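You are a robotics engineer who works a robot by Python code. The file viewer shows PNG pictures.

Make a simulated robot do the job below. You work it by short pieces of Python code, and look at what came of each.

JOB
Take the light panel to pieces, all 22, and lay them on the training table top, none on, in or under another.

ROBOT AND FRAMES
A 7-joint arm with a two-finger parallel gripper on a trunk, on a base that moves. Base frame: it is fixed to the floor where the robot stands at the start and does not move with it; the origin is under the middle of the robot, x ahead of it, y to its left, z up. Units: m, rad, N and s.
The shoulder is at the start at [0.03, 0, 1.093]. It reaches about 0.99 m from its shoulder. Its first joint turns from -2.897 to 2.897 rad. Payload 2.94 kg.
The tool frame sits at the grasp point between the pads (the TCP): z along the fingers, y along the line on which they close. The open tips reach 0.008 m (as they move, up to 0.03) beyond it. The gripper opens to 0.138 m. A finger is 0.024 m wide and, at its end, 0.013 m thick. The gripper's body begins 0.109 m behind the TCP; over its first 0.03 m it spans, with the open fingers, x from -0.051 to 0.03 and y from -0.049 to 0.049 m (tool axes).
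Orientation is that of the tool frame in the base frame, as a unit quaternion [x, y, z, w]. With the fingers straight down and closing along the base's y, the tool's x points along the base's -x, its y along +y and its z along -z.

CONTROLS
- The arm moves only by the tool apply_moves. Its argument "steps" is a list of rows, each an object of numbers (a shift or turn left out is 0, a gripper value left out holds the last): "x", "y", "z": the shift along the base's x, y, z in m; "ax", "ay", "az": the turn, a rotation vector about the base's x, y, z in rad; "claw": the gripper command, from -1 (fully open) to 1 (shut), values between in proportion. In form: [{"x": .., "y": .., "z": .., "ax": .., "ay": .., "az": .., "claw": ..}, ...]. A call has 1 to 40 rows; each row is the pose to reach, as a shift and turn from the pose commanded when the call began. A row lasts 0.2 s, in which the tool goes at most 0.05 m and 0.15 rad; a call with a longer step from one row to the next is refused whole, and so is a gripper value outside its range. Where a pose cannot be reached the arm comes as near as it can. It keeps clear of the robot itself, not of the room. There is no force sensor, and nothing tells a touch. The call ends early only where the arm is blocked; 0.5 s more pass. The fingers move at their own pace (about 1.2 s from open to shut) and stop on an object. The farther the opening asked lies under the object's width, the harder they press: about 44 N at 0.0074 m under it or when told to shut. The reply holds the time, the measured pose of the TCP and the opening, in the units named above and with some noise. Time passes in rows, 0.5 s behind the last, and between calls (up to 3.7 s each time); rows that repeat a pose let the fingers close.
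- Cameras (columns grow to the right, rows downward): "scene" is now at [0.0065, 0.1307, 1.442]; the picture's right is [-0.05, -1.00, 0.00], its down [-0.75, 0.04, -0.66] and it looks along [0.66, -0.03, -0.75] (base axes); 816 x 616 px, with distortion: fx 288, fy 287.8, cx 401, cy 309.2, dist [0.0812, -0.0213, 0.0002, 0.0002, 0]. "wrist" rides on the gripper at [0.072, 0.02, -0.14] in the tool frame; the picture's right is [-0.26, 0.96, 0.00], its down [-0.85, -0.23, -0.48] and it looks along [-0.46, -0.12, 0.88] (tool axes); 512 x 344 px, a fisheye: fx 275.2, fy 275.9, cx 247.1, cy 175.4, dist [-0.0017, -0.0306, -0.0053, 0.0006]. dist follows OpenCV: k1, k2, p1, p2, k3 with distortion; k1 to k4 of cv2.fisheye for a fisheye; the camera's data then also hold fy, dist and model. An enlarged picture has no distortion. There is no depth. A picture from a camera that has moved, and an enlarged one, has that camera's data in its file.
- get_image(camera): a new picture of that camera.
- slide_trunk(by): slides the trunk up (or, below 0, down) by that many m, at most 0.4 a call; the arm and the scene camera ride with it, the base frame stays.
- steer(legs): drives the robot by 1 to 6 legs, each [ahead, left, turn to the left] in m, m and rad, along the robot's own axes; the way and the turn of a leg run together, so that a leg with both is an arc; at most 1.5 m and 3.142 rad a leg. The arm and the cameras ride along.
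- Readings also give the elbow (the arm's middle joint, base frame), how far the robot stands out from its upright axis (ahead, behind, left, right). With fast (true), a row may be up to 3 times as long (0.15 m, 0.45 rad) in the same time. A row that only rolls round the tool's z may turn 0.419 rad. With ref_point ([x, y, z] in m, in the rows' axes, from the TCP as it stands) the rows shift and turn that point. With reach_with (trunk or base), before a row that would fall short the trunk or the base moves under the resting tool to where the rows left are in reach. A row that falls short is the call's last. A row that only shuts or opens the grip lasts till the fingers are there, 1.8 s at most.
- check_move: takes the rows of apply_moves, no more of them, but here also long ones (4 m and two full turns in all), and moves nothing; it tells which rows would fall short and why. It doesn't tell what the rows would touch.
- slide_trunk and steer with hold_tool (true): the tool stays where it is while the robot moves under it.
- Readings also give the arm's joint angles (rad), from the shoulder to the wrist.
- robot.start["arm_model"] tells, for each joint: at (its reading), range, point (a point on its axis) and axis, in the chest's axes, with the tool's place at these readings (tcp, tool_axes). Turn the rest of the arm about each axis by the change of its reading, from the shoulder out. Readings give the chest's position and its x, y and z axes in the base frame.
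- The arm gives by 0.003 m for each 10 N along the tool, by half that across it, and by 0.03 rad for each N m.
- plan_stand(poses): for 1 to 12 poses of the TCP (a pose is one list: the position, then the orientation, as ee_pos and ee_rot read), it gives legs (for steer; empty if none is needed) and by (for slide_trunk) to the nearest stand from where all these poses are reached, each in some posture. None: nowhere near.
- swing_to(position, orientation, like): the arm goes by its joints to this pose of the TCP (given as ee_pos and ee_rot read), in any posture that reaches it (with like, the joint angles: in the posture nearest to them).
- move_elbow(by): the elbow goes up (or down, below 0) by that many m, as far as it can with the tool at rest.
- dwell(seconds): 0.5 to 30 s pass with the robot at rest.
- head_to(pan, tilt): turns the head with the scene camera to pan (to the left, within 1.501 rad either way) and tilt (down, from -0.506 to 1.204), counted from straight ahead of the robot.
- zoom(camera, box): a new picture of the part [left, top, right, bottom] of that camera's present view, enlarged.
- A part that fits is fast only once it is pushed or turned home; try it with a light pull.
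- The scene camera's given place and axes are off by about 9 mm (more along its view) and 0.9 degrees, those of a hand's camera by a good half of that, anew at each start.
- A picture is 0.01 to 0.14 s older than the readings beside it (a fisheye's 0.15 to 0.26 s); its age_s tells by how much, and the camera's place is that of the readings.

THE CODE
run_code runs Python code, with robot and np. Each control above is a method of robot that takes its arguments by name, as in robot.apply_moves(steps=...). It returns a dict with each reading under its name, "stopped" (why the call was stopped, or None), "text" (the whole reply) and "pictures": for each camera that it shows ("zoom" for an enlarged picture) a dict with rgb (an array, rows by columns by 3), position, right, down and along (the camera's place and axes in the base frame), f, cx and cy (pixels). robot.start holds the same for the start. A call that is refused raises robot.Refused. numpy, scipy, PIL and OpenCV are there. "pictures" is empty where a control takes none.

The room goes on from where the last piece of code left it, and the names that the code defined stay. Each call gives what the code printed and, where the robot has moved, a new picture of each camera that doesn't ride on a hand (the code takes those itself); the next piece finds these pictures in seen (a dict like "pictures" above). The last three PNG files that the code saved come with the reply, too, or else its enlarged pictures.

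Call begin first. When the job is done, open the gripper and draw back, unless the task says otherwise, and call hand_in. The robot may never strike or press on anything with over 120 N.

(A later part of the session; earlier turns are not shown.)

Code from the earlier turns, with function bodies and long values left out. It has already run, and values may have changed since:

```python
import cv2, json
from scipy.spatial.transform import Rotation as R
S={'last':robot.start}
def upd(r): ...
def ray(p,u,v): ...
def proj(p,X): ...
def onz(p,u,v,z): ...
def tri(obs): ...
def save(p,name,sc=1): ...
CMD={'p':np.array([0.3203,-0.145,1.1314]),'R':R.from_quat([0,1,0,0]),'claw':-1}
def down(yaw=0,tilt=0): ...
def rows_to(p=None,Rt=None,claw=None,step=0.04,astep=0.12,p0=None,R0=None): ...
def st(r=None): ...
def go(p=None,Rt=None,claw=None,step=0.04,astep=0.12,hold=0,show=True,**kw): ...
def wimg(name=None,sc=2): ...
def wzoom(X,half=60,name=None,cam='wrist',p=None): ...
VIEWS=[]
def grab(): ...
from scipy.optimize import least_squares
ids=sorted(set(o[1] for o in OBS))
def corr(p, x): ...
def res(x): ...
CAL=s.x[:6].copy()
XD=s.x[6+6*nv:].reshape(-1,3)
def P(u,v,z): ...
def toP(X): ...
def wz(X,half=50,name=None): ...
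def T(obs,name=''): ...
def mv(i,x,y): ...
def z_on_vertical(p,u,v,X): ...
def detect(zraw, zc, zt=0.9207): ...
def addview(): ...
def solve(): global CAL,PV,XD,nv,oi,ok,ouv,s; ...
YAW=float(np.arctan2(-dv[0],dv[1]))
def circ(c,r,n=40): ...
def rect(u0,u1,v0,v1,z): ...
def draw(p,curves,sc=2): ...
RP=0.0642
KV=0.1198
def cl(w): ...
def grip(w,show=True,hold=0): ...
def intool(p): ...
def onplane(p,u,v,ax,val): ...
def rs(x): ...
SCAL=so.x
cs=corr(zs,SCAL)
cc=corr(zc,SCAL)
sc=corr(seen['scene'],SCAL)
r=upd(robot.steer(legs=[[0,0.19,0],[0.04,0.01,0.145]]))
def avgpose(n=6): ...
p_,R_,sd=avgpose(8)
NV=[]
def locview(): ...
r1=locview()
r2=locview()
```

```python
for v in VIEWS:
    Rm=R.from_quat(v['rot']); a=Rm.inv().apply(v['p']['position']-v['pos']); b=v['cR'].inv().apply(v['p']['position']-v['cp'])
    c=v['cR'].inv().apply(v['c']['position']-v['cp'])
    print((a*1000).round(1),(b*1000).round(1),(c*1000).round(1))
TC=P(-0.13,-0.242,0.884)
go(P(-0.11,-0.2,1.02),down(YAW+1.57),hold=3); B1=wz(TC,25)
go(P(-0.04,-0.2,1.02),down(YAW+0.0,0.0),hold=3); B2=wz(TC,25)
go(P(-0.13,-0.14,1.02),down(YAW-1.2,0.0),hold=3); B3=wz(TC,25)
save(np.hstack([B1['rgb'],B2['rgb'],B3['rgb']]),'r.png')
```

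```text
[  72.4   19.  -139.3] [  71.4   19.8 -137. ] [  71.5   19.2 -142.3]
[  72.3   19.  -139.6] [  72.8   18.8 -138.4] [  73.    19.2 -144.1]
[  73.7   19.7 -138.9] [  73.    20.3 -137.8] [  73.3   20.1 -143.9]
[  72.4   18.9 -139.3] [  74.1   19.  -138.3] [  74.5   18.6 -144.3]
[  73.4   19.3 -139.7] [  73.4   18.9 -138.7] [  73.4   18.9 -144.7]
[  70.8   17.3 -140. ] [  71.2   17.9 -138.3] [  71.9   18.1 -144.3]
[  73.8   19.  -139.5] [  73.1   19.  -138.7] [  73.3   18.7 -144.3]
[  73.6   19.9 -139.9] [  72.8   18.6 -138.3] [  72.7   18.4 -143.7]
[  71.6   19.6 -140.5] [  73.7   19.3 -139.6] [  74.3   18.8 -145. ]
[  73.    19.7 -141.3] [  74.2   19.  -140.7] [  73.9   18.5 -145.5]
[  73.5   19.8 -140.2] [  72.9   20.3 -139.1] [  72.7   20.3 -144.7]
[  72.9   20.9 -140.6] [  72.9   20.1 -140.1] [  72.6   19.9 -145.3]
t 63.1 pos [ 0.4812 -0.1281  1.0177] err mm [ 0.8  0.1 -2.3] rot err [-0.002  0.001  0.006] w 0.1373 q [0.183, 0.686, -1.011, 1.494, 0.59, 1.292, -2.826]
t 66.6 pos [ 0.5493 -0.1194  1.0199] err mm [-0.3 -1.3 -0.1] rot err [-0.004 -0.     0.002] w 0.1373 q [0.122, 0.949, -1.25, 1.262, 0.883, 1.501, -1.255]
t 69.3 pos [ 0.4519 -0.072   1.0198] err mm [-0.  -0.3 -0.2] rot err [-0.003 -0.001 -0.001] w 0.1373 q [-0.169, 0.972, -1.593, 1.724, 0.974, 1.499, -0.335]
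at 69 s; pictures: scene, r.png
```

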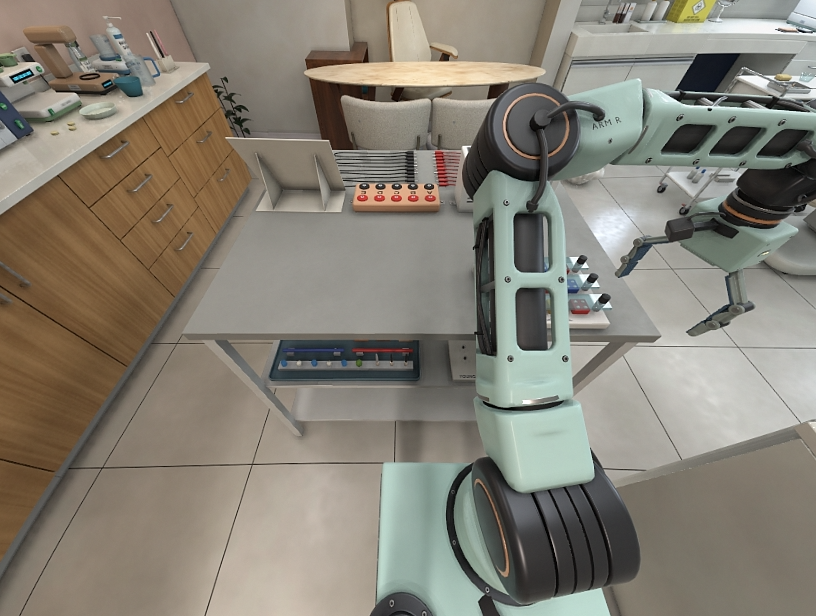

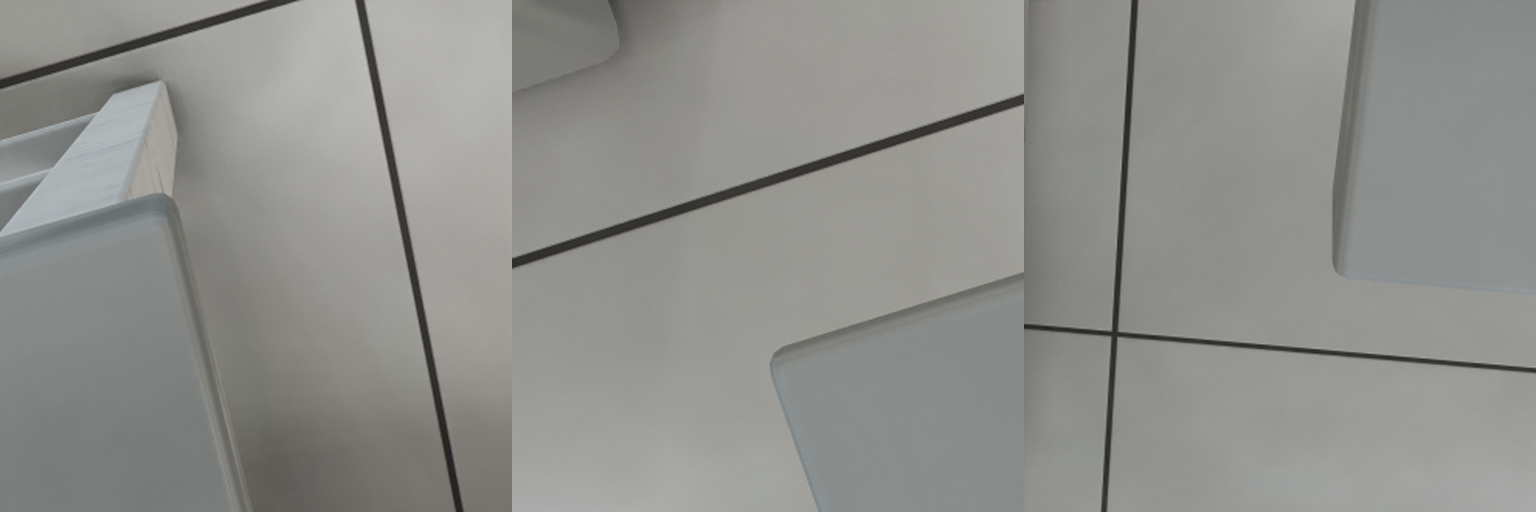

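```python
T([(B1,159,225),(B2,275,371),(B3,331,264),(cc,497,265)],'corner')
T([(B1,159,225),(B2,275,371),(B3,331,264)],'corner')
SAG=0.001
def gotip(u,v,ztip,Rt=None,**kw):
    return go(P(u,v,ztip+0.030+SAG),Rt,**kw)
gotip(-RP,KV,0.985,down(YAW),claw=cl(0.04),hold=2)
gotip(-RP,KV,0.956,hold=2,step=0.02)
z=wz(P(-RP,KV,0.94),55)
cur=[(circ(P(-RP,KV,0.948),0.009),(255,0,0)),(circ(P(-RP,KV,0.933),0.009),(255,0,0))]
save(draw(z,cur),'r.png')
```

```text
corner P [-0.1178 -0.2483  0.8766] e [1.1 1.4 2.2 1.6]
corner P [-0.1177 -0.2483  0.8744] e [1.1 1.1 2. ]
t 71.9 pos [0.4794 0.1949 1.0158] err mm [-0.2  0.  -0.2] rot err [ 0.    -0.002  0.004] w 0.0405 q [-0.949, 0.822, -1.637, 1.955, 0.846, 1.358, -0.951]
t 72.7 pos [0.4792 0.1937 0.9873] err mm [-0.4 -1.2  0.3] rot err [ 0.002 -0.004  0.002] w 0.0405 q [-0.927, 0.85, -1.585, 1.995, 0.895, 1.306, -0.979]
at 73 s; pictures: scene, r.png
```

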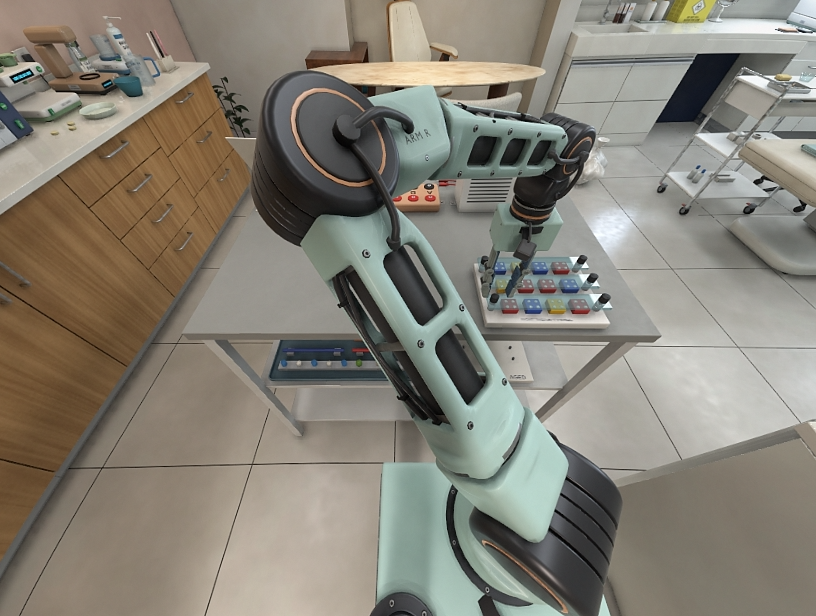

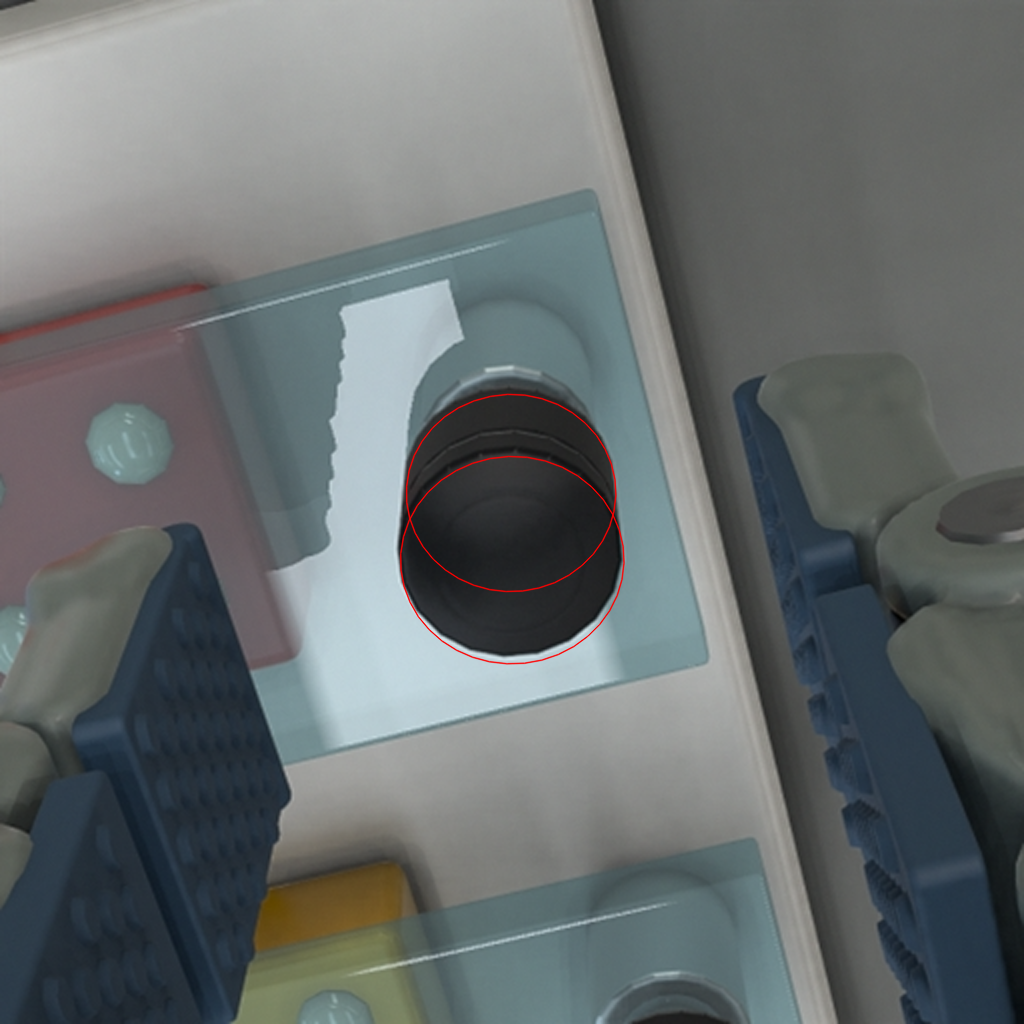

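```python
def fz(box=(190,70,330,164)):
    return corr(robot.zoom(camera='wrist',box=list(box))['pictures']['zoom'],CAL)
def sz(X,half=30):
    p=corr(robot.get_image(camera='scene')['pictures']['scene'],SCAL)
    return corr(wzoom(X,half,cam='scene',p=p),SCAL)
gotip(-RP,KV,0.9365,step=0.01,hold=1)
grip(0.026)
a0=fz()
grip(0.015,hold=2)
a1=fz(); s1=sz(P(-RP,KV,0.93),40)
gotip(-RP,KV,0.9400,step=0.001,hold=1)
a2=fz(); s2=sz(P(-RP,KV,0.93),40)
save(np.hstack([a0['rgb'],a1['rgb'],a2['rgb']]),'r.png'); save(np.hstack([s1['rgb'],s2['rgb']]),'s.png')
```

```text
t 73.7 pos [0.4796 0.1938 0.9678] err mm [ 0.  -1.1  0.3] rot err [ 0.002 -0.004  0.002] w 0.0405 q [-0.908, 0.86, -1.539, 2.019, 0.923, 1.262, -0.995]
asked 0.026 got 0.0263
asked 0.015 got 0.0181
t 76.6 pos [0.4795 0.193  0.9697] err mm [-0.1 -1.9 -1.3] rot err [ 0.004 -0.004  0.004] w 0.0181 q [-0.909, 0.857, -1.545, 2.016, 0.918, 1.267, -0.991]
at 77 s; pictures: scene, r.png, s.png
```

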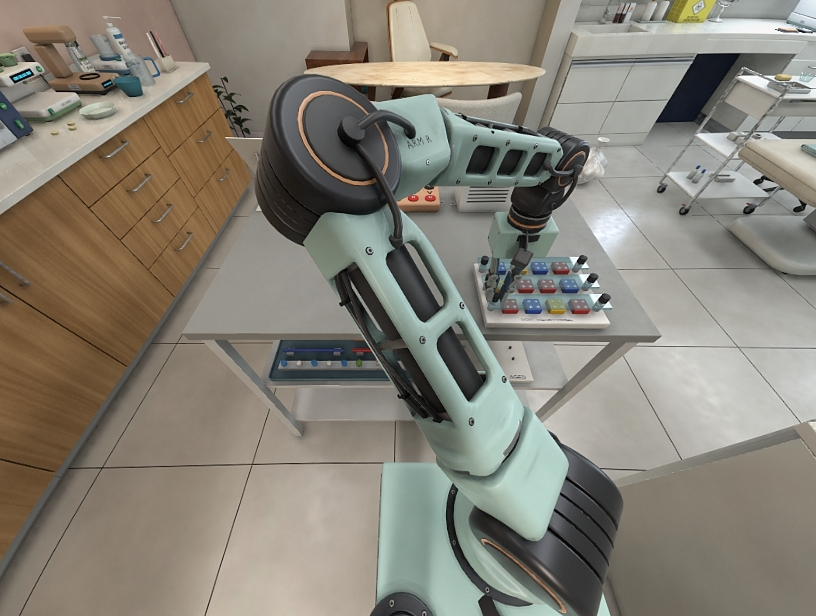

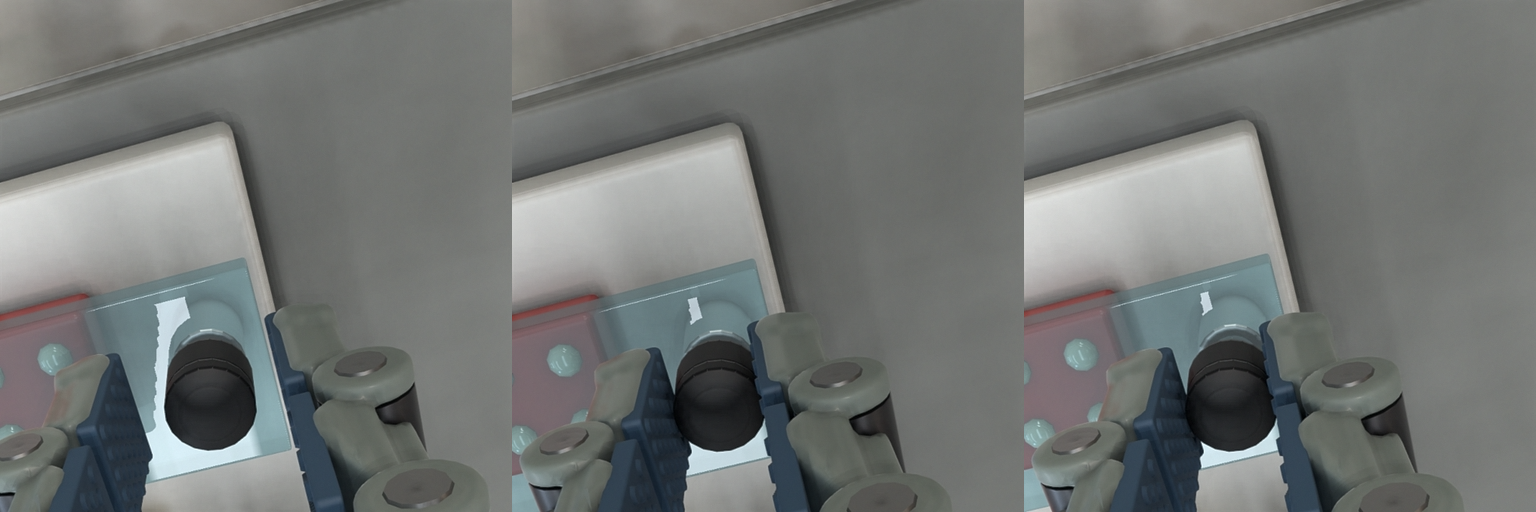

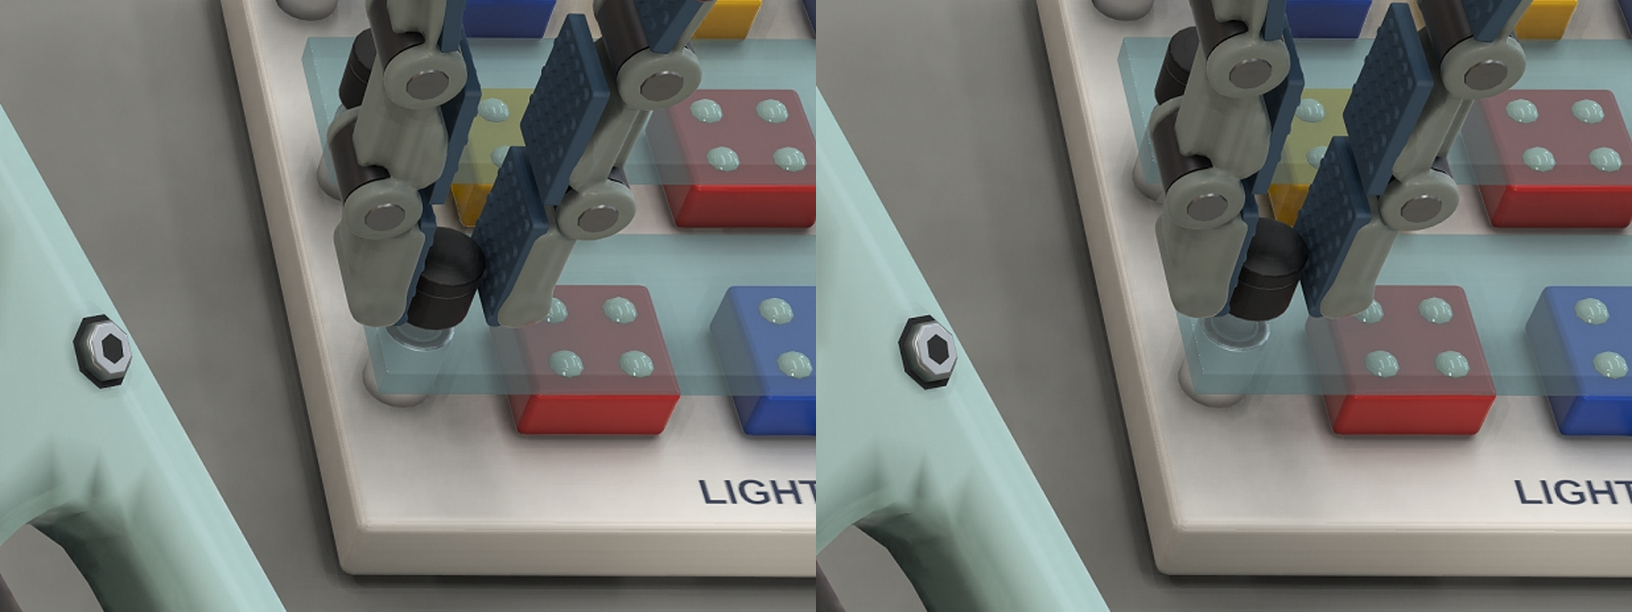

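```python
gotip(-RP,KV,0.950,step=0.002,hold=1)
a1=fz(); s1=sz(P(-RP,KV,0.93),40)
gotip(-RP,KV,0.965,step=0.003,hold=1)
a2=fz(); s2=sz(P(-RP,KV,0.93),40)
save(np.hstack([a1['rgb'],a2['rgb']]),'r.png'); save(np.hstack([s1['rgb'],s2['rgb']]),'s.png')
```

```text
t 77.9 pos [0.4792 0.1934 0.9814] err mm [-0.4 -1.5  0.4] rot err [ 0.002 -0.004  0.002] w 0.0181 q [-0.922, 0.845, -1.564, 2.004, 0.899, 1.283, -0.977]
t 79.2 pos [0.4795 0.1954 0.9959] err mm [-0.1  0.5 -0.1] rot err [ 0.002 -0.004  0.004] w 0.0181 q [-0.932, 0.841, -1.599, 1.984, 0.883, 1.318, -0.97]
at 79 s; pictures: scene, r.png, s.png
```

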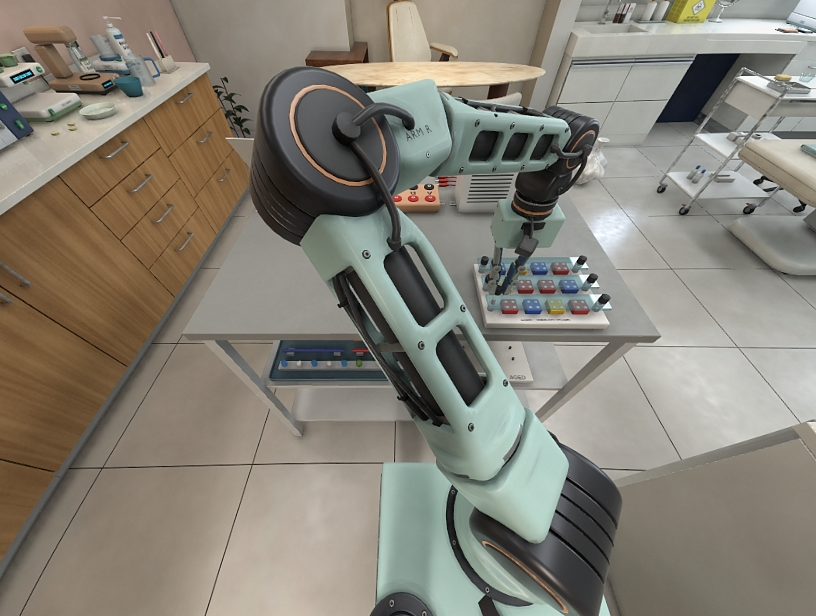

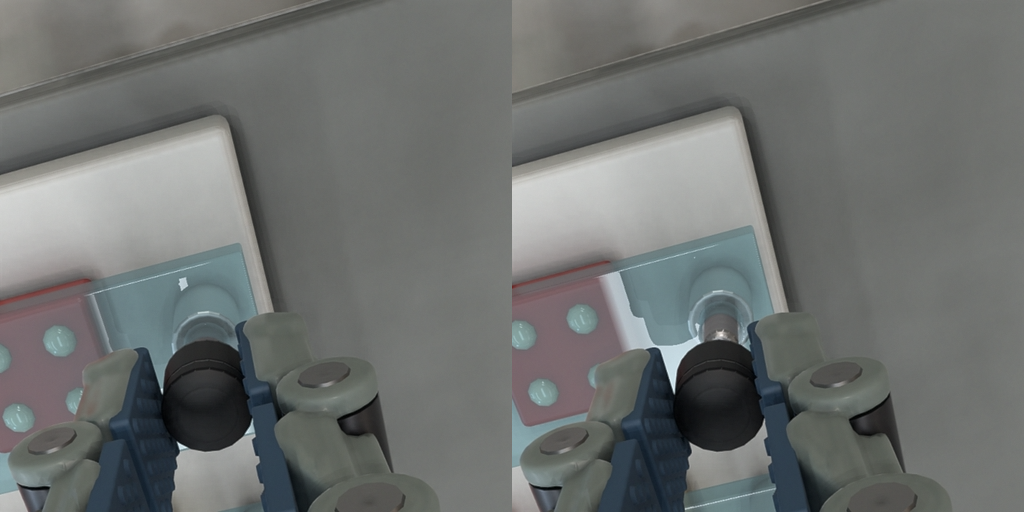

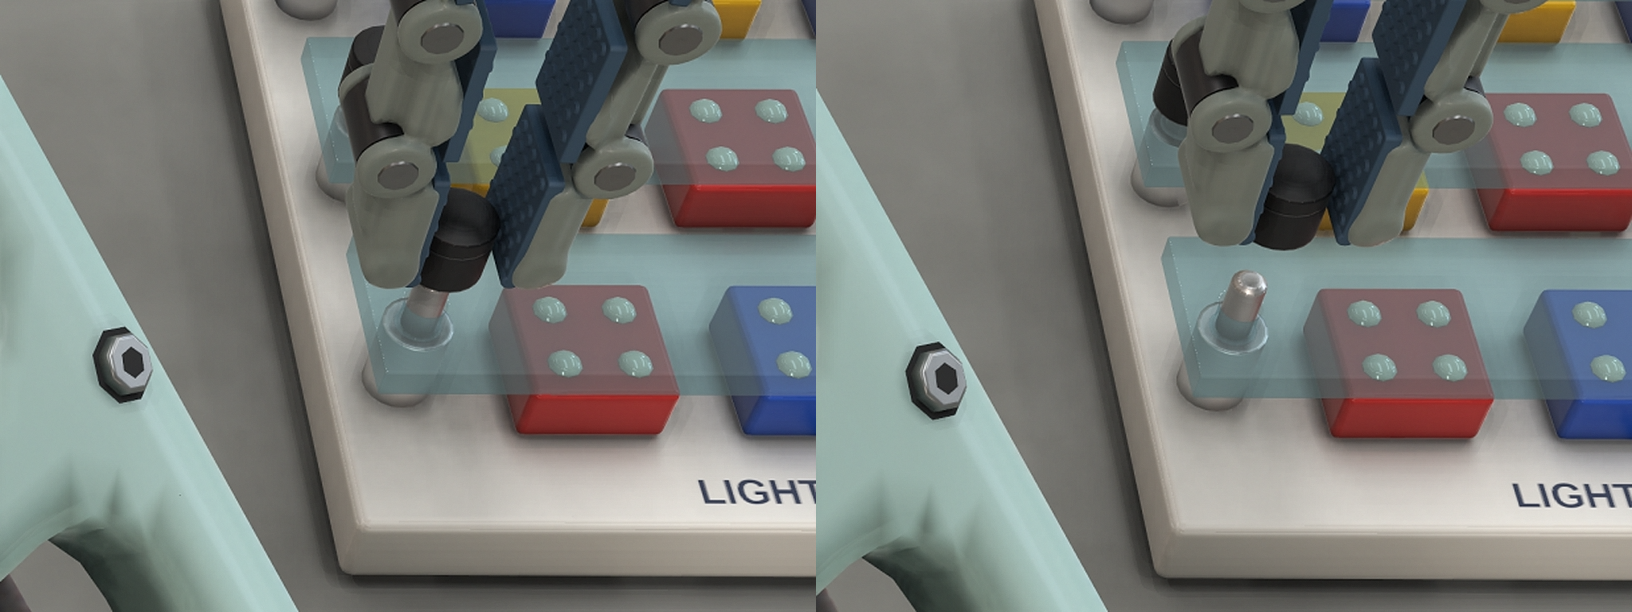

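```python
gotip(-RP,KV,0.99)
gotip(-0.06,0.27,0.99)
zs2=robot.zoom(camera='scene',box=[470,235,620,348])['pictures']['zoom']
zc2=robot.zoom(camera='scene',box=[610,305,690,365])['pictures']['zoom']
ob,rect_=detect(zs2,corr(zs2,SCAL)); ob=[o for o in ob if o[0] in ids]; print(len(ob))
def rs(x): 
    c=corr(zs2,x); return np.r_[(proj(c,[XD[ids.index(o[0])] for o in ob])-[o[1:] for o in ob]).ravel()/.3,(x[:3]-SCAL[:3])/.003,(x[3:]-SCAL[3:])/.003]
so=least_squares(rs,SCAL,x_scale=.001,loss='soft_l1'); SC2=so.x; print(SC2.round(4),np.sqrt((rs(SC2)[:-6]**2).mean())*.3)
cs2=corr(zs2,SC2); cc2=corr(zc2,SC2)
save(zs2,'s.png'); save(zc2,'s2.png')
```

```text
t 79.9 pos [0.4781 0.1946 1.0216] err mm [-1.5 -0.3  0.6] rot err [ 0.002 -0.004  0.004] w 0.0181 q [-0.953, 0.813, -1.642, 1.951, 0.838, 1.361, -0.944]
t 81.1 pos [0.4615 0.3449 1.0205] err mm [-0.6  0.8 -0.5] rot err [ 0.    -0.004  0.002] w 0.0181 q [-1.3, 0.918, -1.698, 1.934, 0.918, 1.445, -0.632]
18
[ 0.0055 -0.0035 -0.0019 -0.0025 -0.0001 -0.0069] 0.07211565360002821
at 81 s; pictures: scene, s.png, s2.png
```

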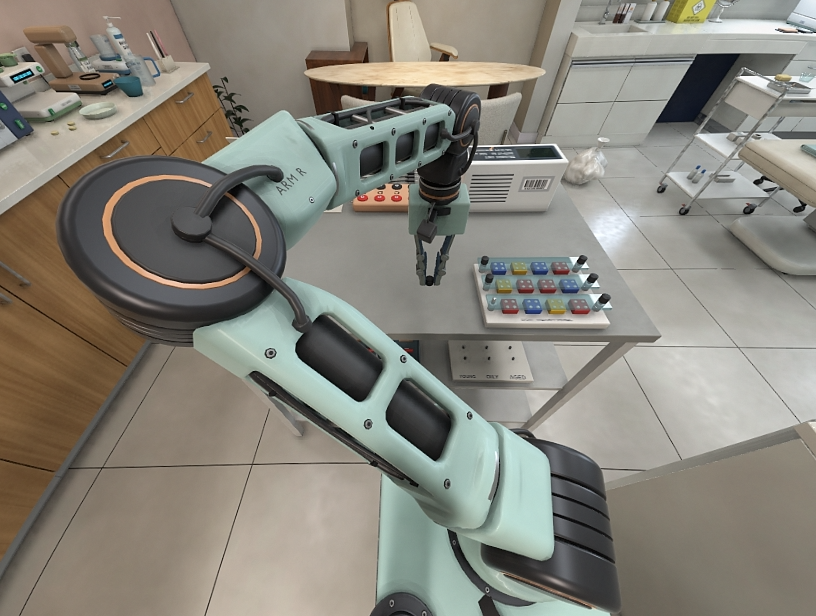

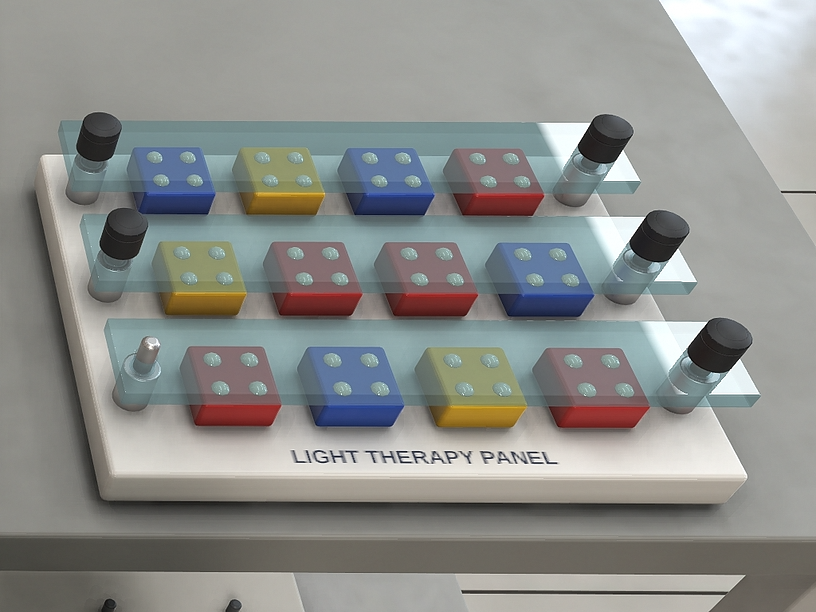

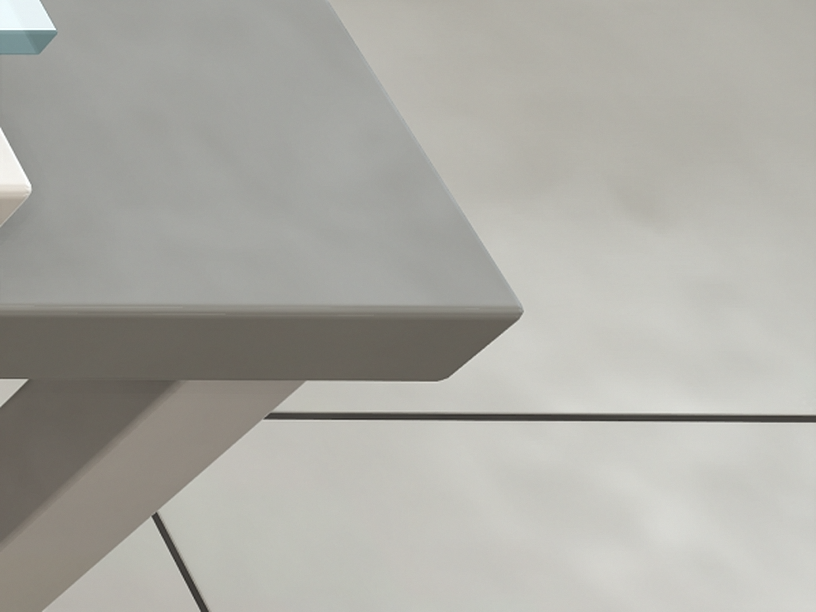

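```python
T([(cc,499,267),(cc2,516,307)],'corner scene-scene')
T([(cc,504,271),(cc2,522,311)],'corner scene-scene')
T([(cc,499,267),(cc2,516,307),(B1,159,225),(B2,275,371),(B3,331,264)],'all')
T([(cc2,516,307),(B1,159,225),(B2,275,371),(B3,331,264)],'cc2+B')
T([(cs,745,445),(cs2,724,503)],'base bottom NR')
T([(cs,116,541),(cs2,104,501)],'base bottom NL')
T([(cs2,150,341),],'x') if False else None
print('stud top',z_on_vertical(cs2,150,341,P(-RP,KV,0)))
for z_ in (0.875,0.879,0.883):
    print(z_,[toP(onz(c,u,v,z_)).round(4) for c,u,v in [(cc,499,267),(cc2,516,307),(B1,159,225),(B2,275,371),(B3,331,264)]])
```

```text
corner scene-scene P [-0.1183 -0.2502  0.8766] e [0.2 0.2]
corner scene-scene P [-0.1195 -0.2508  0.8766] e [0.1 0.1]
all P [-0.1182 -0.2486  0.8768] e [1.5 1.2 0.7 1.5 2.7]
cc2+B P [-0.118  -0.2483  0.8765] e [1.6 1.  1.2 2.4]
base bottom NR P [-0.1044 -0.1358  0.8818] e [0.1 0.1]
base bottom NL P [-0.1076  0.1346  0.8858] e [0.1 0.1]
stud top 0.941059746130722
0.875 [array([-0.1169, -0.2514,  0.875 ]), array([-0.1174, -0.2517,  0.875 ]), array([-0.1187, -0.2488,  0.875 ]), array([-0.1187, -0.2475,  0.875 ]), array([-0.1158, -0.2481,  0.875 ])]
0.879 [array([-0.1199, -0.2487,  0.879 ]), array([-0.1201, -0.2476,  0.879 ]), array([-0.1189, -0.2492,  0.879 ]), array([-0.1186, -0.2466,  0.879 ]), array([-0.1161, -0.2455,  0.879 ])]
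0.883 [array([-0.1229, -0.2461,  0.883 ]), array([-0.1228, -0.2435,  0.883 ]), array([-0.119 , -0.2495,  0.883 ]), array([-0.1186, -0.2457,  0.883 ]), array([-0.1164, -0.243 ,  0.883 ])]
at 81 s; pictures: none, as the robot has not moved
```

```python
def chk(p,Rt):
    dp=np.array(p)-CMD['p']; rv=(Rt*CMD['R'].inv()).as_rotvec()
    return robot.check_move(steps=[dict(x=dp[0],y=dp[1],z=dp[2],ax=rv[0],ay=rv[1],az=rv[2])])['text']
for u,v,yw in [(0.15,0.0,0),(0.19,0.05,0),(0.2,0.2,0),(0.2,0.32,0),(0.10,0.52,1.57),(0.10,0.52,-1.57),(0.064,-0.12,0),(0.24,0.2,0)]:
    print(u,v,yw,chk(P(u,v,0.91),down(YAW+yw)),'|',chk(P(u,v,1.02),down(YAW+yw)))
```

```text
0.15 0.0 0 every row is in reach | every row is in reach
0.19 0.05 0 every row is in reach | every row is in reach
0.2 0.2 0 every row is in reach | every row is in reach
0.2 0.32 0 every row is in reach | every row is in reach
0.1 0.52 1.57 every row is in reach | every row is in reach
0.1 0.52 -1.57 every row is in reach | every row is in reach
0.064 -0.12 0 every row is in reach | every row is in reach
0.24 0.2 0 every row is in reach | would fall short: row 1 (row 1: the arm is stretched; short by 0.023 m and 0.0 rad; the last pose is in reach with the trunk moved by 0.1 m; with reach_with the robot looks for a place from which the rows are in reach)
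at 81 s; pictures: scene
```

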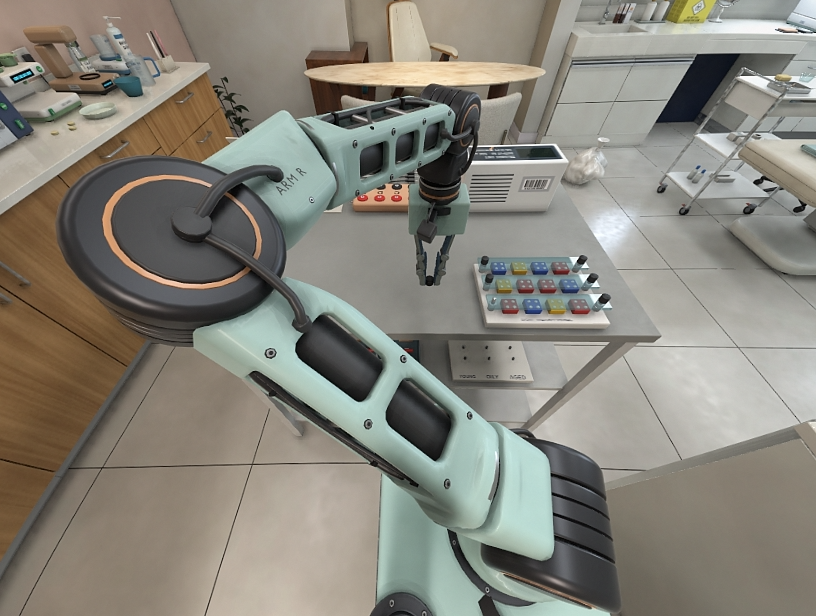

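```python
gotip(0.175,0.33,0.97)
gotip(0.175,0.33,0.892,step=0.02,hold=2)
print(S['last']['elbow'])
p=corr(robot.get_image(camera='scene')['pictures']['scene'],SCAL); u_,v_=proj(p,P(0.175,0.33,0.89))[0]; print(u_,v_)
BX=[int(u_-30),int(v_-25),int(u_+30),int(v_+20)]
q0=robot.zoom(camera='scene',box=BX)['pictures']['zoom']; a0=fz()
save(q0,'s.png'); save(a0,'r.png')
```

```text
t 82.9 pos [0.6848 0.4376 1.0022] err mm [-1.2  0.2  1.2] rot err [-0.002  0.002 -0.   ] w 0.0181 q [-0.595, 1.187, -1.332, 0.782, 1.133, 1.684, -0.161]
t 84.1 pos [0.686  0.4372 0.923 ] err mm [ 0.  -0.2  0. ] rot err [ 0.002 -0.002  0.002] w 0.0181 q [-0.653, 1.267, -1.299, 0.932, 1.169, 1.541, -0.229]
[0.3376, 0.4346, 1.1929]
401.8804345833876 247.49681832398213
at 84 s; pictures: scene, s.png, r.png
```

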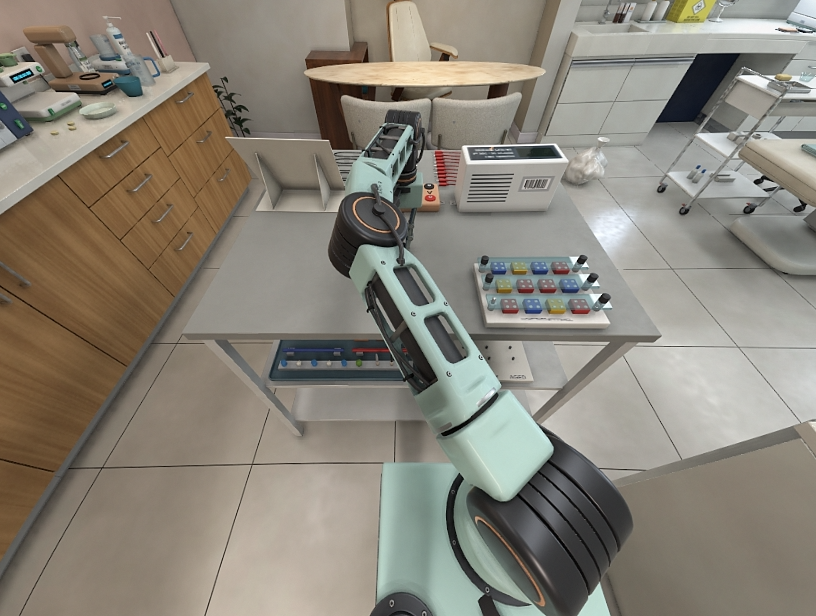

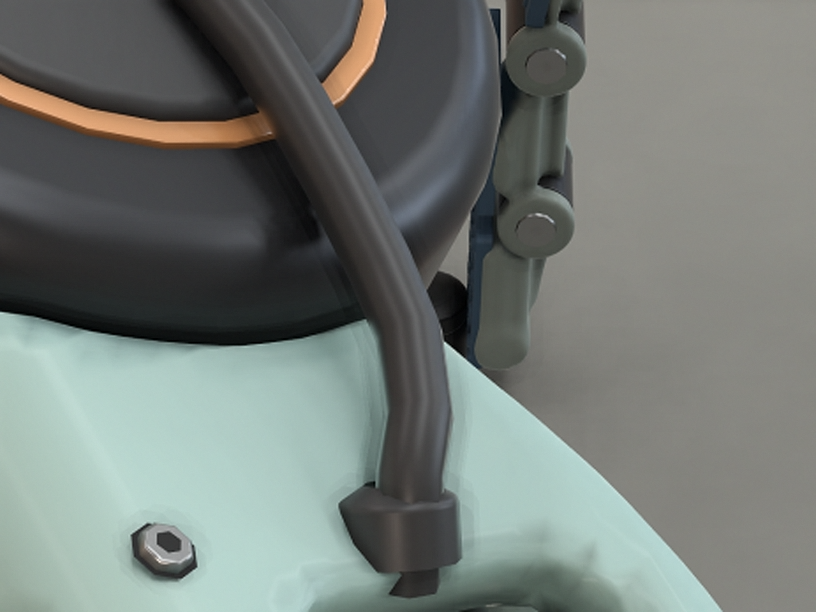

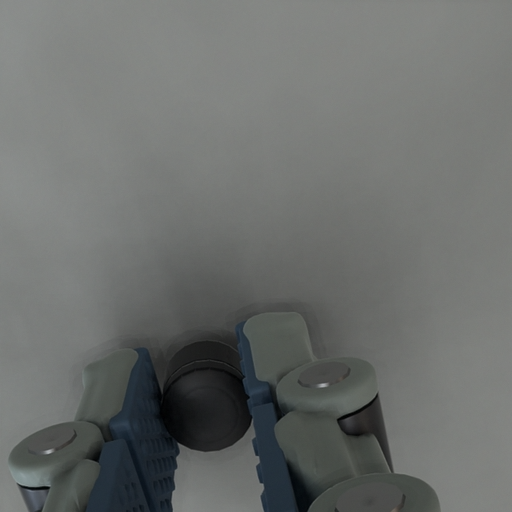

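```python
def track(a,b,box):
    ga=cv2.cvtColor(a['rgb'],cv2.COLOR_RGB2GRAY).astype(np.float32); gb=cv2.cvtColor(b['rgb'],cv2.COLOR_RGB2GRAY).astype(np.float32)
    l,t,r_,bo=box; m=cv2.matchTemplate(gb,ga[t:bo,l:r_],cv2.TM_CCOEFF_NORMED); y,x=np.unravel_index(m.argmax(),m.shape)
    def sub(a,b,c): return 0.5*(a-c)/(a-2*b+c)
    try: return np.array([x+sub(*m[y,x-1:x+2])-l,y+sub(*m[y-1:y+2,x])-t]).round(2)
    except Exception: return np.array([x-l,y-t])
prev=0
for zt in np.arange(0.8905,0.8775,-0.0015):
    gotip(0.175,0.33,zt,hold=1,show=False)
    q=robot.zoom(camera='scene',box=BX)['pictures']['zoom']; a=fz()
    d=track(q0,q,(500,190,580,265)); e=track(a0,a,(175,350,240,455))
    print(round(zt,4),'finger',d,'step',round(d[1]-prev,2),'cap in hand',e,'z err',round((S['last']['ee_pos'][2]-CMD['p'][2])*1000,1),S['last']['gripper_width'])
    if (d[1]-prev)<1.0 and zt<0.888: break
    prev=d[1]
save(q,'s.png'); save(a,'r.png')
```

```text
0.8905 finger [-0.54  2.02] step 2.02 cap in hand [ 0.01 -0.  ] z err 1.2 0.0181
0.889 finger [-0.43 11.06] step 9.04 cap in hand [-0.01  0.01] z err -1.2 0.0181
0.8875 finger [-1.04 14.74] step 3.68 cap in hand [-0.05  0.01] z err 0.7 0.0181
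0.886 finger [ 2.55 20.36] step 5.62 cap in hand [-0.06  0.02] z err -0.5 0.0181
0.8845 finger [ 0.42 26.17] step 5.81 cap in hand [-0.04  0.02] z err 0.2 0.0181
0.883 finger [2.000e-02 3.221e+01] step 6.04 cap in hand [-0.04  0.01] z err -1.0 0.0181
0.8815 finger [-1.000e-02  3.362e+01] step 1.41 cap in hand [-0.02  0.01] z err 0.5 0.0181
0.88 finger [-0.17 33.78] step 0.16 cap in hand [-0.    0.02] z err 2.0 0.0181
at 88 s; pictures: scene, s.png, r.png
```

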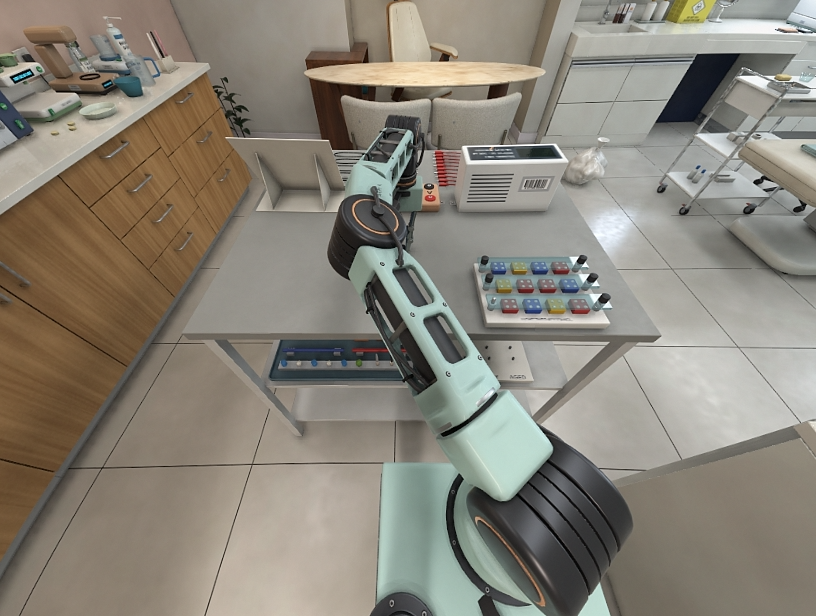

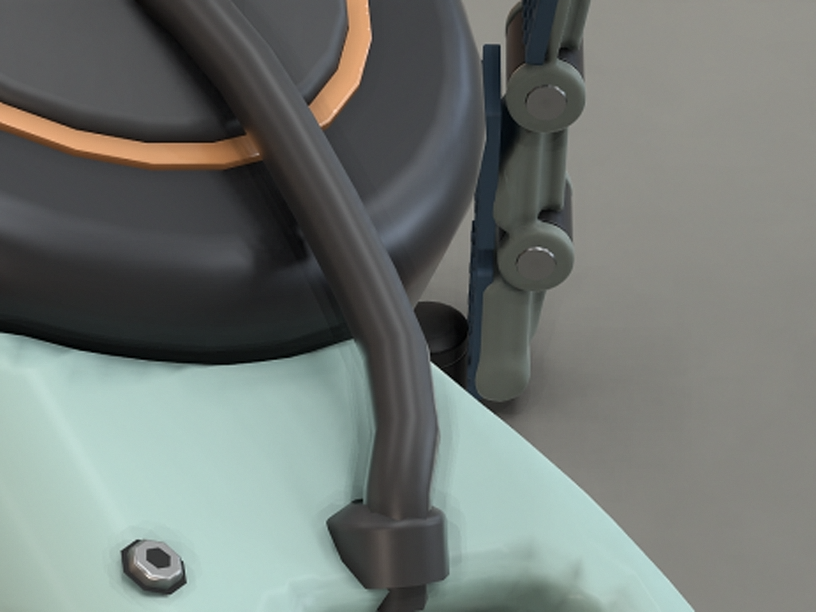

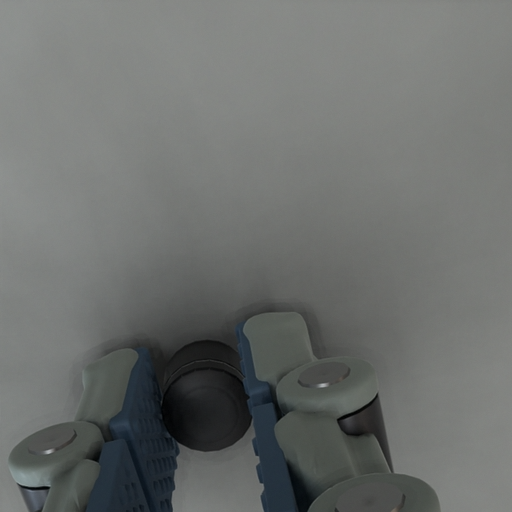

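```python
ZT=0.8785
gotip(0.175,0.33,0.882,hold=1,show=False)
grip(0.036,hold=1)
gotip(0.175,0.33,0.915,step=0.012,show=False)
b0=fz()
gotip(0.175,0.33,0.985,show=False)
def cap_pick(u,v):
    gotip(u,v,0.985,down(YAW),claw=cl(0.036),show=False)
    gotip(u,v,0.957,step=0.02,hold=2,show=False)
    z=wz(P(u,v,0.94),55)
    cur=[(circ(P(u,v,0.9475),0.009),(255,0,0)),(circ(P(u,v,0.9325),0.009),(255,0,0))]
    i0=draw(z,cur,1)
    gotip(u,v,0.9365,step=0.008,hold=1,show=False)
    grip(0.024,show=False); r=grip(0.015,hold=2)
    i1=fz()['rgb']
    gotip(u,v,0.941,step=0.0015,hold=1)
    i2=fz()['rgb']
    return [i0,i1,i2]
ims=cap_pick(-RP,-KV)
save(np.hstack([b0['rgb']]+ims),'r.png')
```

```text
asked 0.036 got 0.0365
asked 0.015 got 0.0179
t 99.0 pos [ 0.5132 -0.0411  0.9713] err mm [-0.9  1.1 -0.7] rot err [ 0.006 -0.002  0.002] w 0.0179 q [-0.173, 0.958, -1.382, 1.649, 0.965, 1.375, -1.353]
at 99 s; pictures: scene
```

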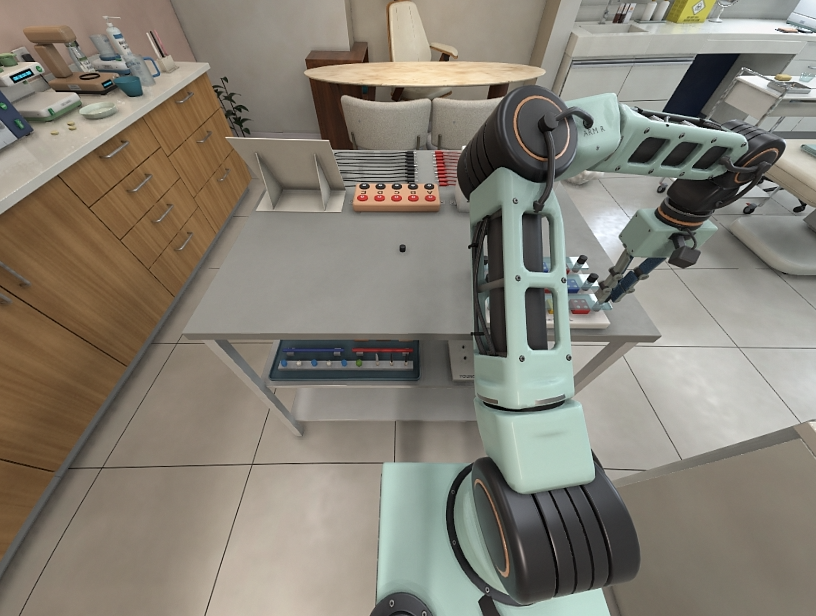

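View /workdir/runs/start0/r.png

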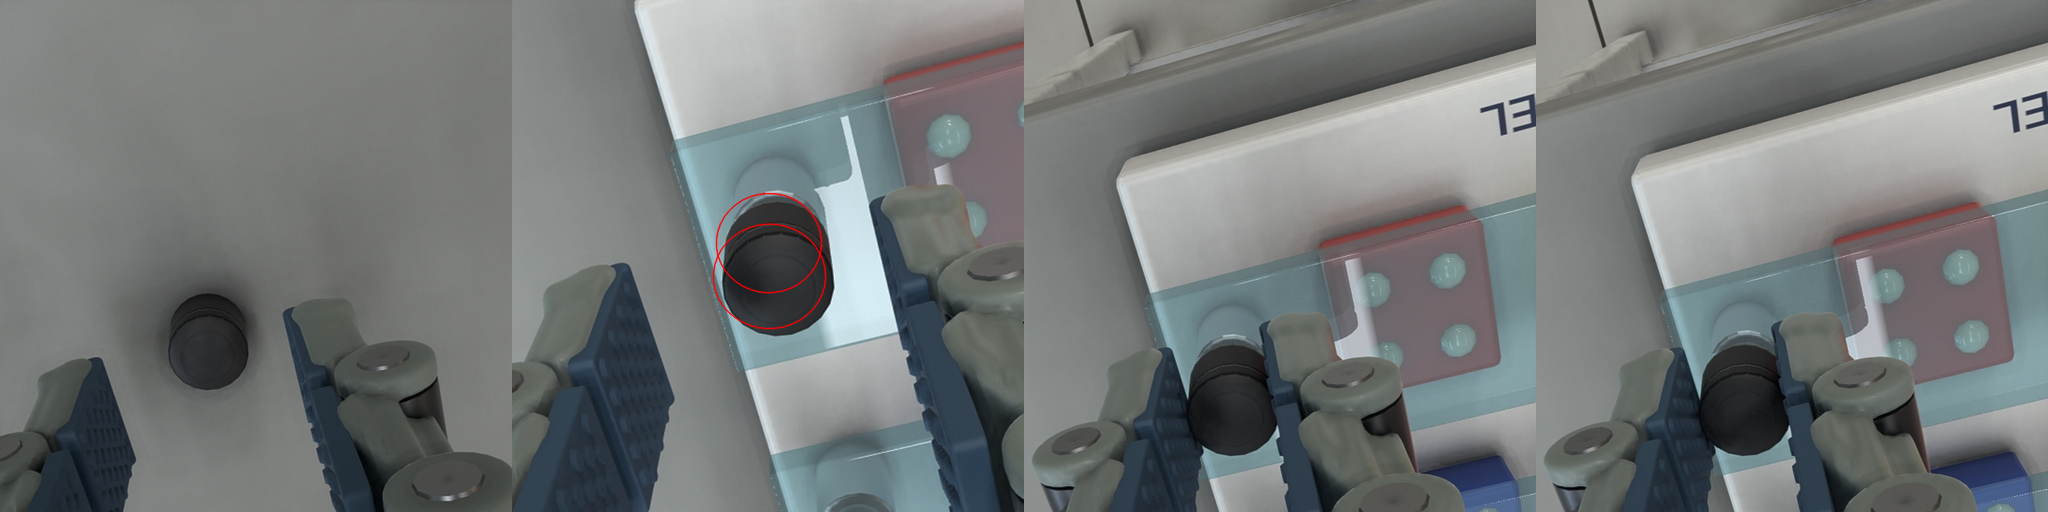

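```python
s0=sz(P(-RP,-KV,0.92),40)
gotip(-RP,-KV,0.945,step=0.0015,hold=1); i1=fz(); s1=sz(P(-RP,-KV,0.92),40)
save(np.hstack([ims[1],ims[2],i1['rgb']]),'r.png'); save(np.hstack([s0['rgb'],s1['rgb']]),'s.png')
```

```text
t 99.9 pos [ 0.5133 -0.0417  0.9763] err mm [-0.8  0.5  0.3] rot err [ 0.006 -0.002  0.002] w 0.0179 q [-0.173, 0.953, -1.386, 1.642, 0.96, 1.381, -1.349]
at 100 s; pictures: scene, r.png, s.png
```

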